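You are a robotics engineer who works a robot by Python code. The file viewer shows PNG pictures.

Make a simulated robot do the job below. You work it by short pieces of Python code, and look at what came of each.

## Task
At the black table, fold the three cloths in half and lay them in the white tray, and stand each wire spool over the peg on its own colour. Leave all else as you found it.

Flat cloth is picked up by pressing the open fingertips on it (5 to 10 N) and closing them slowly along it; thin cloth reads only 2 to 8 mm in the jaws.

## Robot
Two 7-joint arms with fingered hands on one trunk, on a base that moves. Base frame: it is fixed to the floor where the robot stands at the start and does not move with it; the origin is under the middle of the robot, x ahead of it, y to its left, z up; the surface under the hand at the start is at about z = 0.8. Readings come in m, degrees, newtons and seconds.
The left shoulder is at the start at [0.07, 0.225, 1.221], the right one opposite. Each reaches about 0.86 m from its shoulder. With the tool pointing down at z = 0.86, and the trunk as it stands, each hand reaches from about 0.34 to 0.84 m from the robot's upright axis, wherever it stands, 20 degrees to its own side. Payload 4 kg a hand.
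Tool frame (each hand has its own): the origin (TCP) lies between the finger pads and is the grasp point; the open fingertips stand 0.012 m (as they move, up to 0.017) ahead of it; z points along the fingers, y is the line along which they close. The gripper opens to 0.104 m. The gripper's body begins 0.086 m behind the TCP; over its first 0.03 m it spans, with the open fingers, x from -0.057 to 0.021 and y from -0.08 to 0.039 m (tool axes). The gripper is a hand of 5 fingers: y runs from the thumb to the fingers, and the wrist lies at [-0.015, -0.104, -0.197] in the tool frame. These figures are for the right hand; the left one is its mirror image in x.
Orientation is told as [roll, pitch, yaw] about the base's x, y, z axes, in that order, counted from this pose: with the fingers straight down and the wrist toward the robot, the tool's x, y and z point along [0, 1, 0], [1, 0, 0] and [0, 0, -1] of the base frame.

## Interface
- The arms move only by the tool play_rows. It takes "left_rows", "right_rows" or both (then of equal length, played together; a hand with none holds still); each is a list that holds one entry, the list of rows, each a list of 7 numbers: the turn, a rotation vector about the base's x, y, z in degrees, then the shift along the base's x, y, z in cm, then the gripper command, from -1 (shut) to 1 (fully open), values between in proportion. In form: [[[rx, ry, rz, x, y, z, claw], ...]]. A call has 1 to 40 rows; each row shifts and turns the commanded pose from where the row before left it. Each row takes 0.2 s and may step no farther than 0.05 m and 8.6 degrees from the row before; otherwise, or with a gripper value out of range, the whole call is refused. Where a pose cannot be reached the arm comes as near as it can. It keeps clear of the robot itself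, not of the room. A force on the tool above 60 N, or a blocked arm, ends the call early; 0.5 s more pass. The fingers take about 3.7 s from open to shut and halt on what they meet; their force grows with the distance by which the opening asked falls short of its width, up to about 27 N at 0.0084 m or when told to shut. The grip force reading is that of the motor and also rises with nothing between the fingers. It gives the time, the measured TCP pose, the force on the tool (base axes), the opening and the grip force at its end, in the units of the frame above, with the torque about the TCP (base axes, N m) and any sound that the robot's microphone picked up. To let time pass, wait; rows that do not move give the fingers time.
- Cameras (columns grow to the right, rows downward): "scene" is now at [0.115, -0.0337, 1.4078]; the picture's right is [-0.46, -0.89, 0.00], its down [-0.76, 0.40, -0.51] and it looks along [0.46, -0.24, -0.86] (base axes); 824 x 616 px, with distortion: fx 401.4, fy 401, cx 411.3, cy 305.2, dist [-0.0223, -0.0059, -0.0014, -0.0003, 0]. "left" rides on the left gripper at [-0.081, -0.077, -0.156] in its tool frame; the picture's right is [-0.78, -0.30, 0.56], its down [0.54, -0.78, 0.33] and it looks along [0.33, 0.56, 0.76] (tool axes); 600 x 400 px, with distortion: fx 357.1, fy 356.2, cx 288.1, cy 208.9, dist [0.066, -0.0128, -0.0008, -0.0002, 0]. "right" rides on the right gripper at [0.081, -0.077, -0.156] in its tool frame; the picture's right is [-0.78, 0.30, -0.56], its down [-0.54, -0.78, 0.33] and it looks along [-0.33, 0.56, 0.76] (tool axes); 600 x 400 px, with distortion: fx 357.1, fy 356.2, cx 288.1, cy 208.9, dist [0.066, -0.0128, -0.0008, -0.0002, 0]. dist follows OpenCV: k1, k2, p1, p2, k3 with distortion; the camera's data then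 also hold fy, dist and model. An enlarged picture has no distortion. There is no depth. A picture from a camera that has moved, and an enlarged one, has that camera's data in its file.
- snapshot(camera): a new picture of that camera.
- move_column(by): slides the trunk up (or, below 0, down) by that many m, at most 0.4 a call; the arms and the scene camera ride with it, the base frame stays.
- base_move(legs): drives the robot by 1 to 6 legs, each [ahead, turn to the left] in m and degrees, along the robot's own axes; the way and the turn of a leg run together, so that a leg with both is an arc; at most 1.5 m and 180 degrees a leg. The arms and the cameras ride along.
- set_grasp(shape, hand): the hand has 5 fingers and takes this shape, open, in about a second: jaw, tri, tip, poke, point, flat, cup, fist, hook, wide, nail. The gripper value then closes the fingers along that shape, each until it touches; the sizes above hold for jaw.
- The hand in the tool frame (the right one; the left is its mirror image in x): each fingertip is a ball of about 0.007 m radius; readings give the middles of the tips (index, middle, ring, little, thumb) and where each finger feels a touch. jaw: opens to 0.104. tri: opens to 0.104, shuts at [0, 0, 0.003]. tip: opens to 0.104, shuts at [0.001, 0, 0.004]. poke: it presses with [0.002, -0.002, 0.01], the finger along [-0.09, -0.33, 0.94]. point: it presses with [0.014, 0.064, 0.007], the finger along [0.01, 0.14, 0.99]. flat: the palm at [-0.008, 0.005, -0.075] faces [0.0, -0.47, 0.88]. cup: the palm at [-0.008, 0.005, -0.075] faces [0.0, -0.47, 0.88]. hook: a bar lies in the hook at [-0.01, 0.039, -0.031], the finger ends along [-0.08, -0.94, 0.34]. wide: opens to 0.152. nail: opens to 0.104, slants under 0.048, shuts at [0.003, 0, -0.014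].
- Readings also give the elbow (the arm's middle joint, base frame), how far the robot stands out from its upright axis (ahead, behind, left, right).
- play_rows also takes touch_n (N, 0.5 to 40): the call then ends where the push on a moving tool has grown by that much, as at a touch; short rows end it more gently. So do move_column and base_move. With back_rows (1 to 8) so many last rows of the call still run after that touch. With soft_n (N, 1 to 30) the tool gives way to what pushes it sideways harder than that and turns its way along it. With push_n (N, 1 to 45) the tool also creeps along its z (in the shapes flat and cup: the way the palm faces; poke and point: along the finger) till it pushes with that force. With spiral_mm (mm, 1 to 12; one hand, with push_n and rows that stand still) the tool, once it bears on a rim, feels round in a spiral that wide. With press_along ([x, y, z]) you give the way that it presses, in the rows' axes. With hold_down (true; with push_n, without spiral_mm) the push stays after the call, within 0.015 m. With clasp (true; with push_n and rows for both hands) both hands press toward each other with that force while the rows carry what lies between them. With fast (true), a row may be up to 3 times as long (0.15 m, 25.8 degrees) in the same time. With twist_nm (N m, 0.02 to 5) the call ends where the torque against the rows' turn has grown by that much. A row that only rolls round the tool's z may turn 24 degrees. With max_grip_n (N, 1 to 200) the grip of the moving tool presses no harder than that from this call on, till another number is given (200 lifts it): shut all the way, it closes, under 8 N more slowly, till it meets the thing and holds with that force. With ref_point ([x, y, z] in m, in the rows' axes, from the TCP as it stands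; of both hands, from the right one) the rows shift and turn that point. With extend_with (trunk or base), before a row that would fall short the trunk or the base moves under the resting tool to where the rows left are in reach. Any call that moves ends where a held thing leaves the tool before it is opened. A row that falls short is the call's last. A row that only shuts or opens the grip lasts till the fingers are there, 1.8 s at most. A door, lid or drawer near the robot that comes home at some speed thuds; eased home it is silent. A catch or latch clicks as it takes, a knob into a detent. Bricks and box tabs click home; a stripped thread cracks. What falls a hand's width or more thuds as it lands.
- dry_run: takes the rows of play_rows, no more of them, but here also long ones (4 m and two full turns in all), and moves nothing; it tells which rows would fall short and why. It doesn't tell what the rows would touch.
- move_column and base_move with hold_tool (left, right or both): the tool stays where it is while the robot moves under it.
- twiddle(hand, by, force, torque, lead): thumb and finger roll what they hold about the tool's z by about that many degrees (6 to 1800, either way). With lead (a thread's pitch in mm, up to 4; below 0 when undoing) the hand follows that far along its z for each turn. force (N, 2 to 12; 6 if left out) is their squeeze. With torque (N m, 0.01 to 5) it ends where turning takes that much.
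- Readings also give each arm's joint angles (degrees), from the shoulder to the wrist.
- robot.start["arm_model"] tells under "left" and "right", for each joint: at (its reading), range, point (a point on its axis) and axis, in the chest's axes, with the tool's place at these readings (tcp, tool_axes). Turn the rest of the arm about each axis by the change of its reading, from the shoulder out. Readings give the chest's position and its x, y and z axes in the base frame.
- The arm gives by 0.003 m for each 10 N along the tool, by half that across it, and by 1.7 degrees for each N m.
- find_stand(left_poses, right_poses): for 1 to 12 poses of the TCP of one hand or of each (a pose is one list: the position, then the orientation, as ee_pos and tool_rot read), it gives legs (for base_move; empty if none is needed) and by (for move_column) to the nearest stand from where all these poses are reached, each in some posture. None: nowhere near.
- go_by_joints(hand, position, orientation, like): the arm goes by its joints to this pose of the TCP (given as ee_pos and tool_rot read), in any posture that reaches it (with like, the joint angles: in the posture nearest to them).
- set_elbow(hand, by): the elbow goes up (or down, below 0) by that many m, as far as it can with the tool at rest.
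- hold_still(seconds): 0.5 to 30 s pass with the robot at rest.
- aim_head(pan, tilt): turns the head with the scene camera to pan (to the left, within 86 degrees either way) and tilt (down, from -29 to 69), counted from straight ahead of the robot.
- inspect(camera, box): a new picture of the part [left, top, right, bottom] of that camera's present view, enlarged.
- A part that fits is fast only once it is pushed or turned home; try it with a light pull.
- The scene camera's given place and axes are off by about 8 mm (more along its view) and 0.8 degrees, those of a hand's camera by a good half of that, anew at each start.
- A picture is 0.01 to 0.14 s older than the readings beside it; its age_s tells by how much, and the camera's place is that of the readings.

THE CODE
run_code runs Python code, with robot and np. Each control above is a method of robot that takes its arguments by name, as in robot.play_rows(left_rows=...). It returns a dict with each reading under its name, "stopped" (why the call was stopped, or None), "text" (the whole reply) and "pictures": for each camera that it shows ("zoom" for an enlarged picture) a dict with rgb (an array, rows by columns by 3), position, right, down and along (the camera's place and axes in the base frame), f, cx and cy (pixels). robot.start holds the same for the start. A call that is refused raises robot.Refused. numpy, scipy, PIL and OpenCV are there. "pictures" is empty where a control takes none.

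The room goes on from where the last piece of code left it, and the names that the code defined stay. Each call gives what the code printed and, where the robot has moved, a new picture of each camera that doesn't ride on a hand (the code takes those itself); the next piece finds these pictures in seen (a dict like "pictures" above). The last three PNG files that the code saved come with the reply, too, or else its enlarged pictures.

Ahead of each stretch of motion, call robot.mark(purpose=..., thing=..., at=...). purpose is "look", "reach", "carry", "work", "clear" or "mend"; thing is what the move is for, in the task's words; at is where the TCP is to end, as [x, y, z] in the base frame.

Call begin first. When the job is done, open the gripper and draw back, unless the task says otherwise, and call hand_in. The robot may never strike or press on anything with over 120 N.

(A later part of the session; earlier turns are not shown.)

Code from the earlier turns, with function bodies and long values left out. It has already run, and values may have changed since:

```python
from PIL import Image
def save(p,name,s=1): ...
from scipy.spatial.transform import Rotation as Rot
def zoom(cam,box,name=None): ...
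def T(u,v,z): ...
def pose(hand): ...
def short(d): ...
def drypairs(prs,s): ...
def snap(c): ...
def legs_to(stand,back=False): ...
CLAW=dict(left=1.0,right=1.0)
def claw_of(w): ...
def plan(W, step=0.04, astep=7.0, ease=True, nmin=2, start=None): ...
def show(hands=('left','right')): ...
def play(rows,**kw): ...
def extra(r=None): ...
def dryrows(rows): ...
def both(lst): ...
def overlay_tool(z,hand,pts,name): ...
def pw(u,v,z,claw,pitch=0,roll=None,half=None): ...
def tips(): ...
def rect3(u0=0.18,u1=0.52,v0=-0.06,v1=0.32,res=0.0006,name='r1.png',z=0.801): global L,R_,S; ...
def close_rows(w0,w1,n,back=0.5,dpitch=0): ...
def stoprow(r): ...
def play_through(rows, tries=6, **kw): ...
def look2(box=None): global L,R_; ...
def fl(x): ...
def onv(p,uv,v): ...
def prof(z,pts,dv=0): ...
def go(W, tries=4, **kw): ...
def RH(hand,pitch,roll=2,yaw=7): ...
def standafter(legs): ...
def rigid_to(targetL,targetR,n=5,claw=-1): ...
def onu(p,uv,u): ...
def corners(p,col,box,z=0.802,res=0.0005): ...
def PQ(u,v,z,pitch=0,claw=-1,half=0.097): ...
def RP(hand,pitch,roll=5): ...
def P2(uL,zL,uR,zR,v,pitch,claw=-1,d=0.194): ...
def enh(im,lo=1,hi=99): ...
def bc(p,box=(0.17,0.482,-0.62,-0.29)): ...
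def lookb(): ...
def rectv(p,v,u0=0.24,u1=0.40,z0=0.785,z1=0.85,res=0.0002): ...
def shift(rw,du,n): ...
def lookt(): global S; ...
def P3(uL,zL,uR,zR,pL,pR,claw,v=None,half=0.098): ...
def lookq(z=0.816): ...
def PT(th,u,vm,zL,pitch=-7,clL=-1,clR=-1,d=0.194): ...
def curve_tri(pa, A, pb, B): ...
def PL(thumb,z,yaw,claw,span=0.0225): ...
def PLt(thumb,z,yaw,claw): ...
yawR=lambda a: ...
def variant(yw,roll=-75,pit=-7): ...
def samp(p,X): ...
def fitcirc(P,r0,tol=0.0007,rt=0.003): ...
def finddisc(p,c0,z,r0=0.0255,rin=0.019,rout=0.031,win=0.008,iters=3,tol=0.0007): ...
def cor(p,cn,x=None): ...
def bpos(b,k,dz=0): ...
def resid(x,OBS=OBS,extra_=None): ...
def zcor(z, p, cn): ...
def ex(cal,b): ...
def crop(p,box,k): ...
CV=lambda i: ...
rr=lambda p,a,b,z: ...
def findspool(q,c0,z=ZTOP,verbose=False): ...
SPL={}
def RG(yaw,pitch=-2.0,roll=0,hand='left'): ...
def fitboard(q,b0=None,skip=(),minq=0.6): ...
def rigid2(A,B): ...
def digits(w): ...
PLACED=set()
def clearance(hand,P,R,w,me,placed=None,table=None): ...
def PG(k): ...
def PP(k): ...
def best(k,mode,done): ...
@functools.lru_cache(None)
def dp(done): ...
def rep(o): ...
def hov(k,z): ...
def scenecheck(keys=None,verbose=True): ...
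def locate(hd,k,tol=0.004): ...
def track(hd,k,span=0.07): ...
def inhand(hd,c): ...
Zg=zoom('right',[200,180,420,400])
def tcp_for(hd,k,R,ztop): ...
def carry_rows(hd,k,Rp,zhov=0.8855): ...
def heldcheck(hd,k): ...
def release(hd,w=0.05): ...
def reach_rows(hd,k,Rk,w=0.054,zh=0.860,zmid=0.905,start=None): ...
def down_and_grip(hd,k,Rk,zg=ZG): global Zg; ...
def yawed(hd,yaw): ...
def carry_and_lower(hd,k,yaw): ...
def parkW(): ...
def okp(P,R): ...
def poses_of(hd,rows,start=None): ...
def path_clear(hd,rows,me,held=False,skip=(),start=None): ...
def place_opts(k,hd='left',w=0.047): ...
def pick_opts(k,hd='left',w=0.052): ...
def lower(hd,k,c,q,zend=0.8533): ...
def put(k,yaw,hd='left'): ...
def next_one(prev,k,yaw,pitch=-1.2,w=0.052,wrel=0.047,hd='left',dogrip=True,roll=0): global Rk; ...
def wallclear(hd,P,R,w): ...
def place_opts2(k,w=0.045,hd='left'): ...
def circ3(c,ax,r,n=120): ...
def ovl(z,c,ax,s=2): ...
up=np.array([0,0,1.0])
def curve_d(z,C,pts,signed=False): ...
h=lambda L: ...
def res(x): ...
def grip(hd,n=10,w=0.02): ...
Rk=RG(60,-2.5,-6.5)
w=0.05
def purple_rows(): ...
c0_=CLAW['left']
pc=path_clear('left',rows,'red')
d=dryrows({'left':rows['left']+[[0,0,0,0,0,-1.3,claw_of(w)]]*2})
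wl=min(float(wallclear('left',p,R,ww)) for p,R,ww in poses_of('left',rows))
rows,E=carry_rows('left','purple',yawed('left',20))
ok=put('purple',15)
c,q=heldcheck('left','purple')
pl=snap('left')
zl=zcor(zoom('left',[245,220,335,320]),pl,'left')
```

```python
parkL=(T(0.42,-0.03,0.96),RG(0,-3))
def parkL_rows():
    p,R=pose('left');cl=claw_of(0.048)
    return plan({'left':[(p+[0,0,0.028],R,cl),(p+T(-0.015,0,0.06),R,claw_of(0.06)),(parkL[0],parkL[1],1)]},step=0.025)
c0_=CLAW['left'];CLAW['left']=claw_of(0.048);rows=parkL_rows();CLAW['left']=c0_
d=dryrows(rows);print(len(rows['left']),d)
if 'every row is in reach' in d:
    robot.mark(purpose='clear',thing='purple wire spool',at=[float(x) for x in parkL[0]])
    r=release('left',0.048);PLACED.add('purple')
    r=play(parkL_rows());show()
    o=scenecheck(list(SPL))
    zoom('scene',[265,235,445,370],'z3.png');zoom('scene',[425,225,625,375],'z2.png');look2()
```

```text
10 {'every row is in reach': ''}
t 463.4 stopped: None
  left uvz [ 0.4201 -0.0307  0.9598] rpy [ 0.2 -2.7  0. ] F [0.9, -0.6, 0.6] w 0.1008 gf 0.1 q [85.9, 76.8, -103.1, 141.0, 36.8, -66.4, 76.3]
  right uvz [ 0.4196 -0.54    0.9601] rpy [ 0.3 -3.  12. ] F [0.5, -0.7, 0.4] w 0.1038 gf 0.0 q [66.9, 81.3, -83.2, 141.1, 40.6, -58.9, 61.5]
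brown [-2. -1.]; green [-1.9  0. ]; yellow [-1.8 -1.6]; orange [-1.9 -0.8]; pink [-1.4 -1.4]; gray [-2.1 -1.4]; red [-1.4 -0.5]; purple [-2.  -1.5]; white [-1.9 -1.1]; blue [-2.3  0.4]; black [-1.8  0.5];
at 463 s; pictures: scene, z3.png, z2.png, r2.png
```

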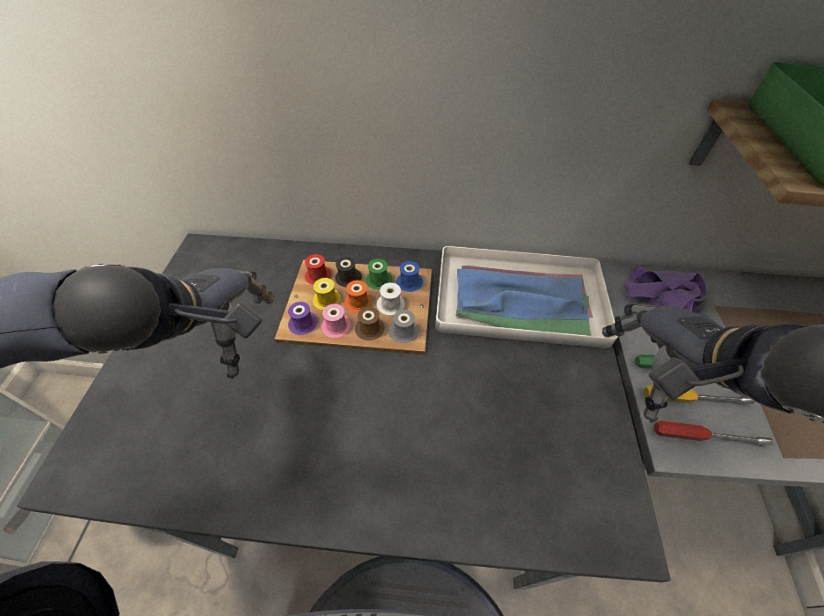

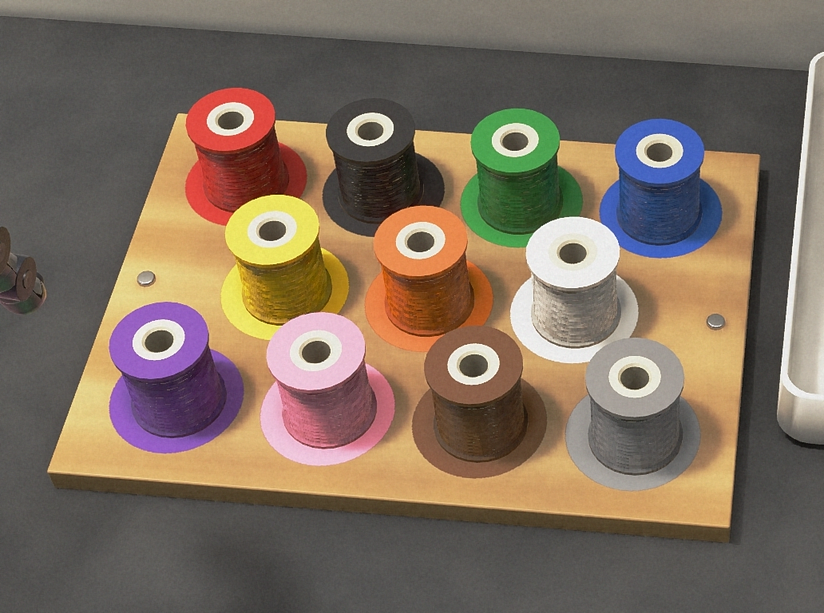

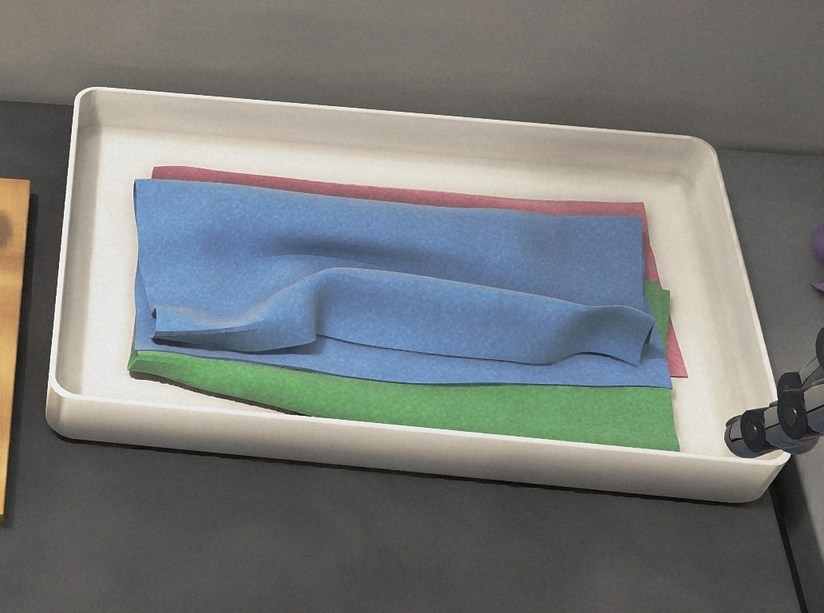

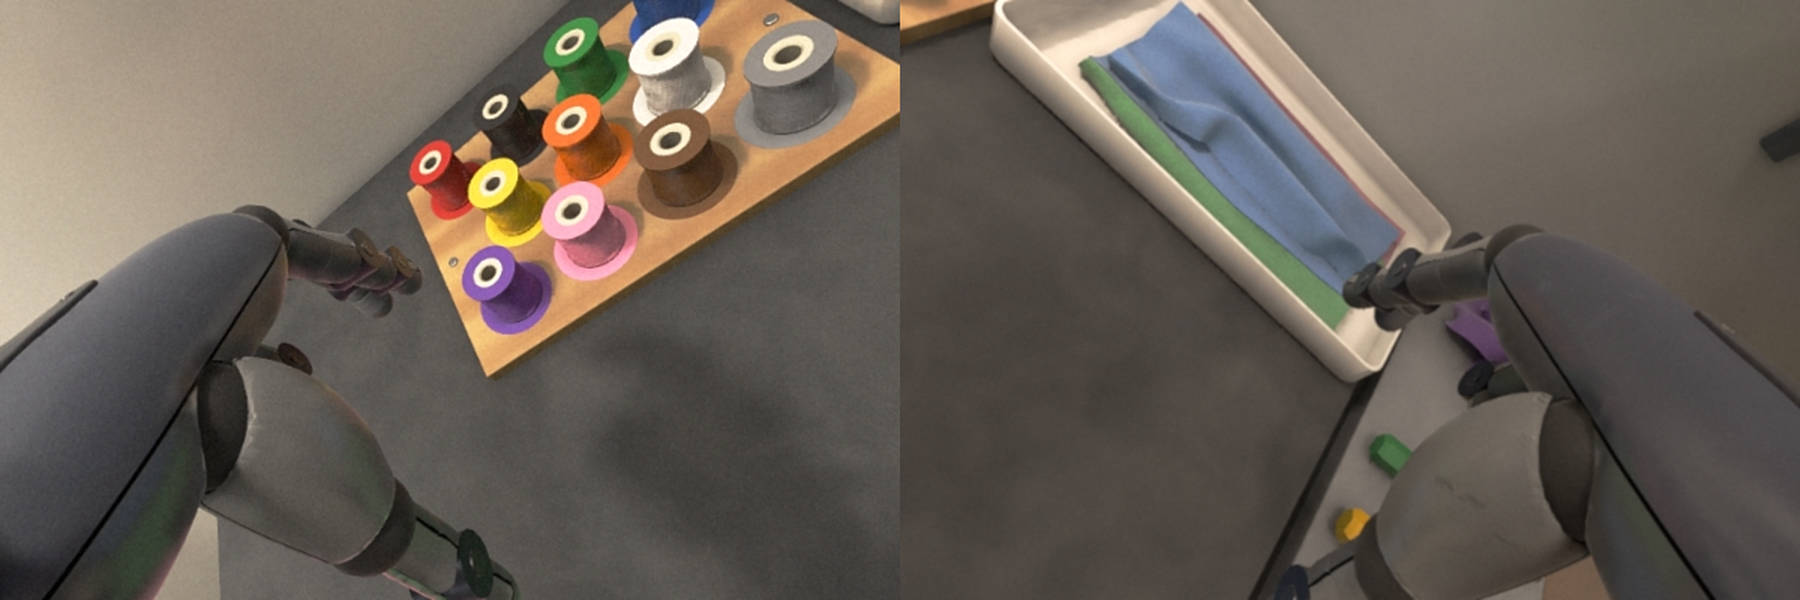

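Request:
hand_in()

```text
Handed in.
```

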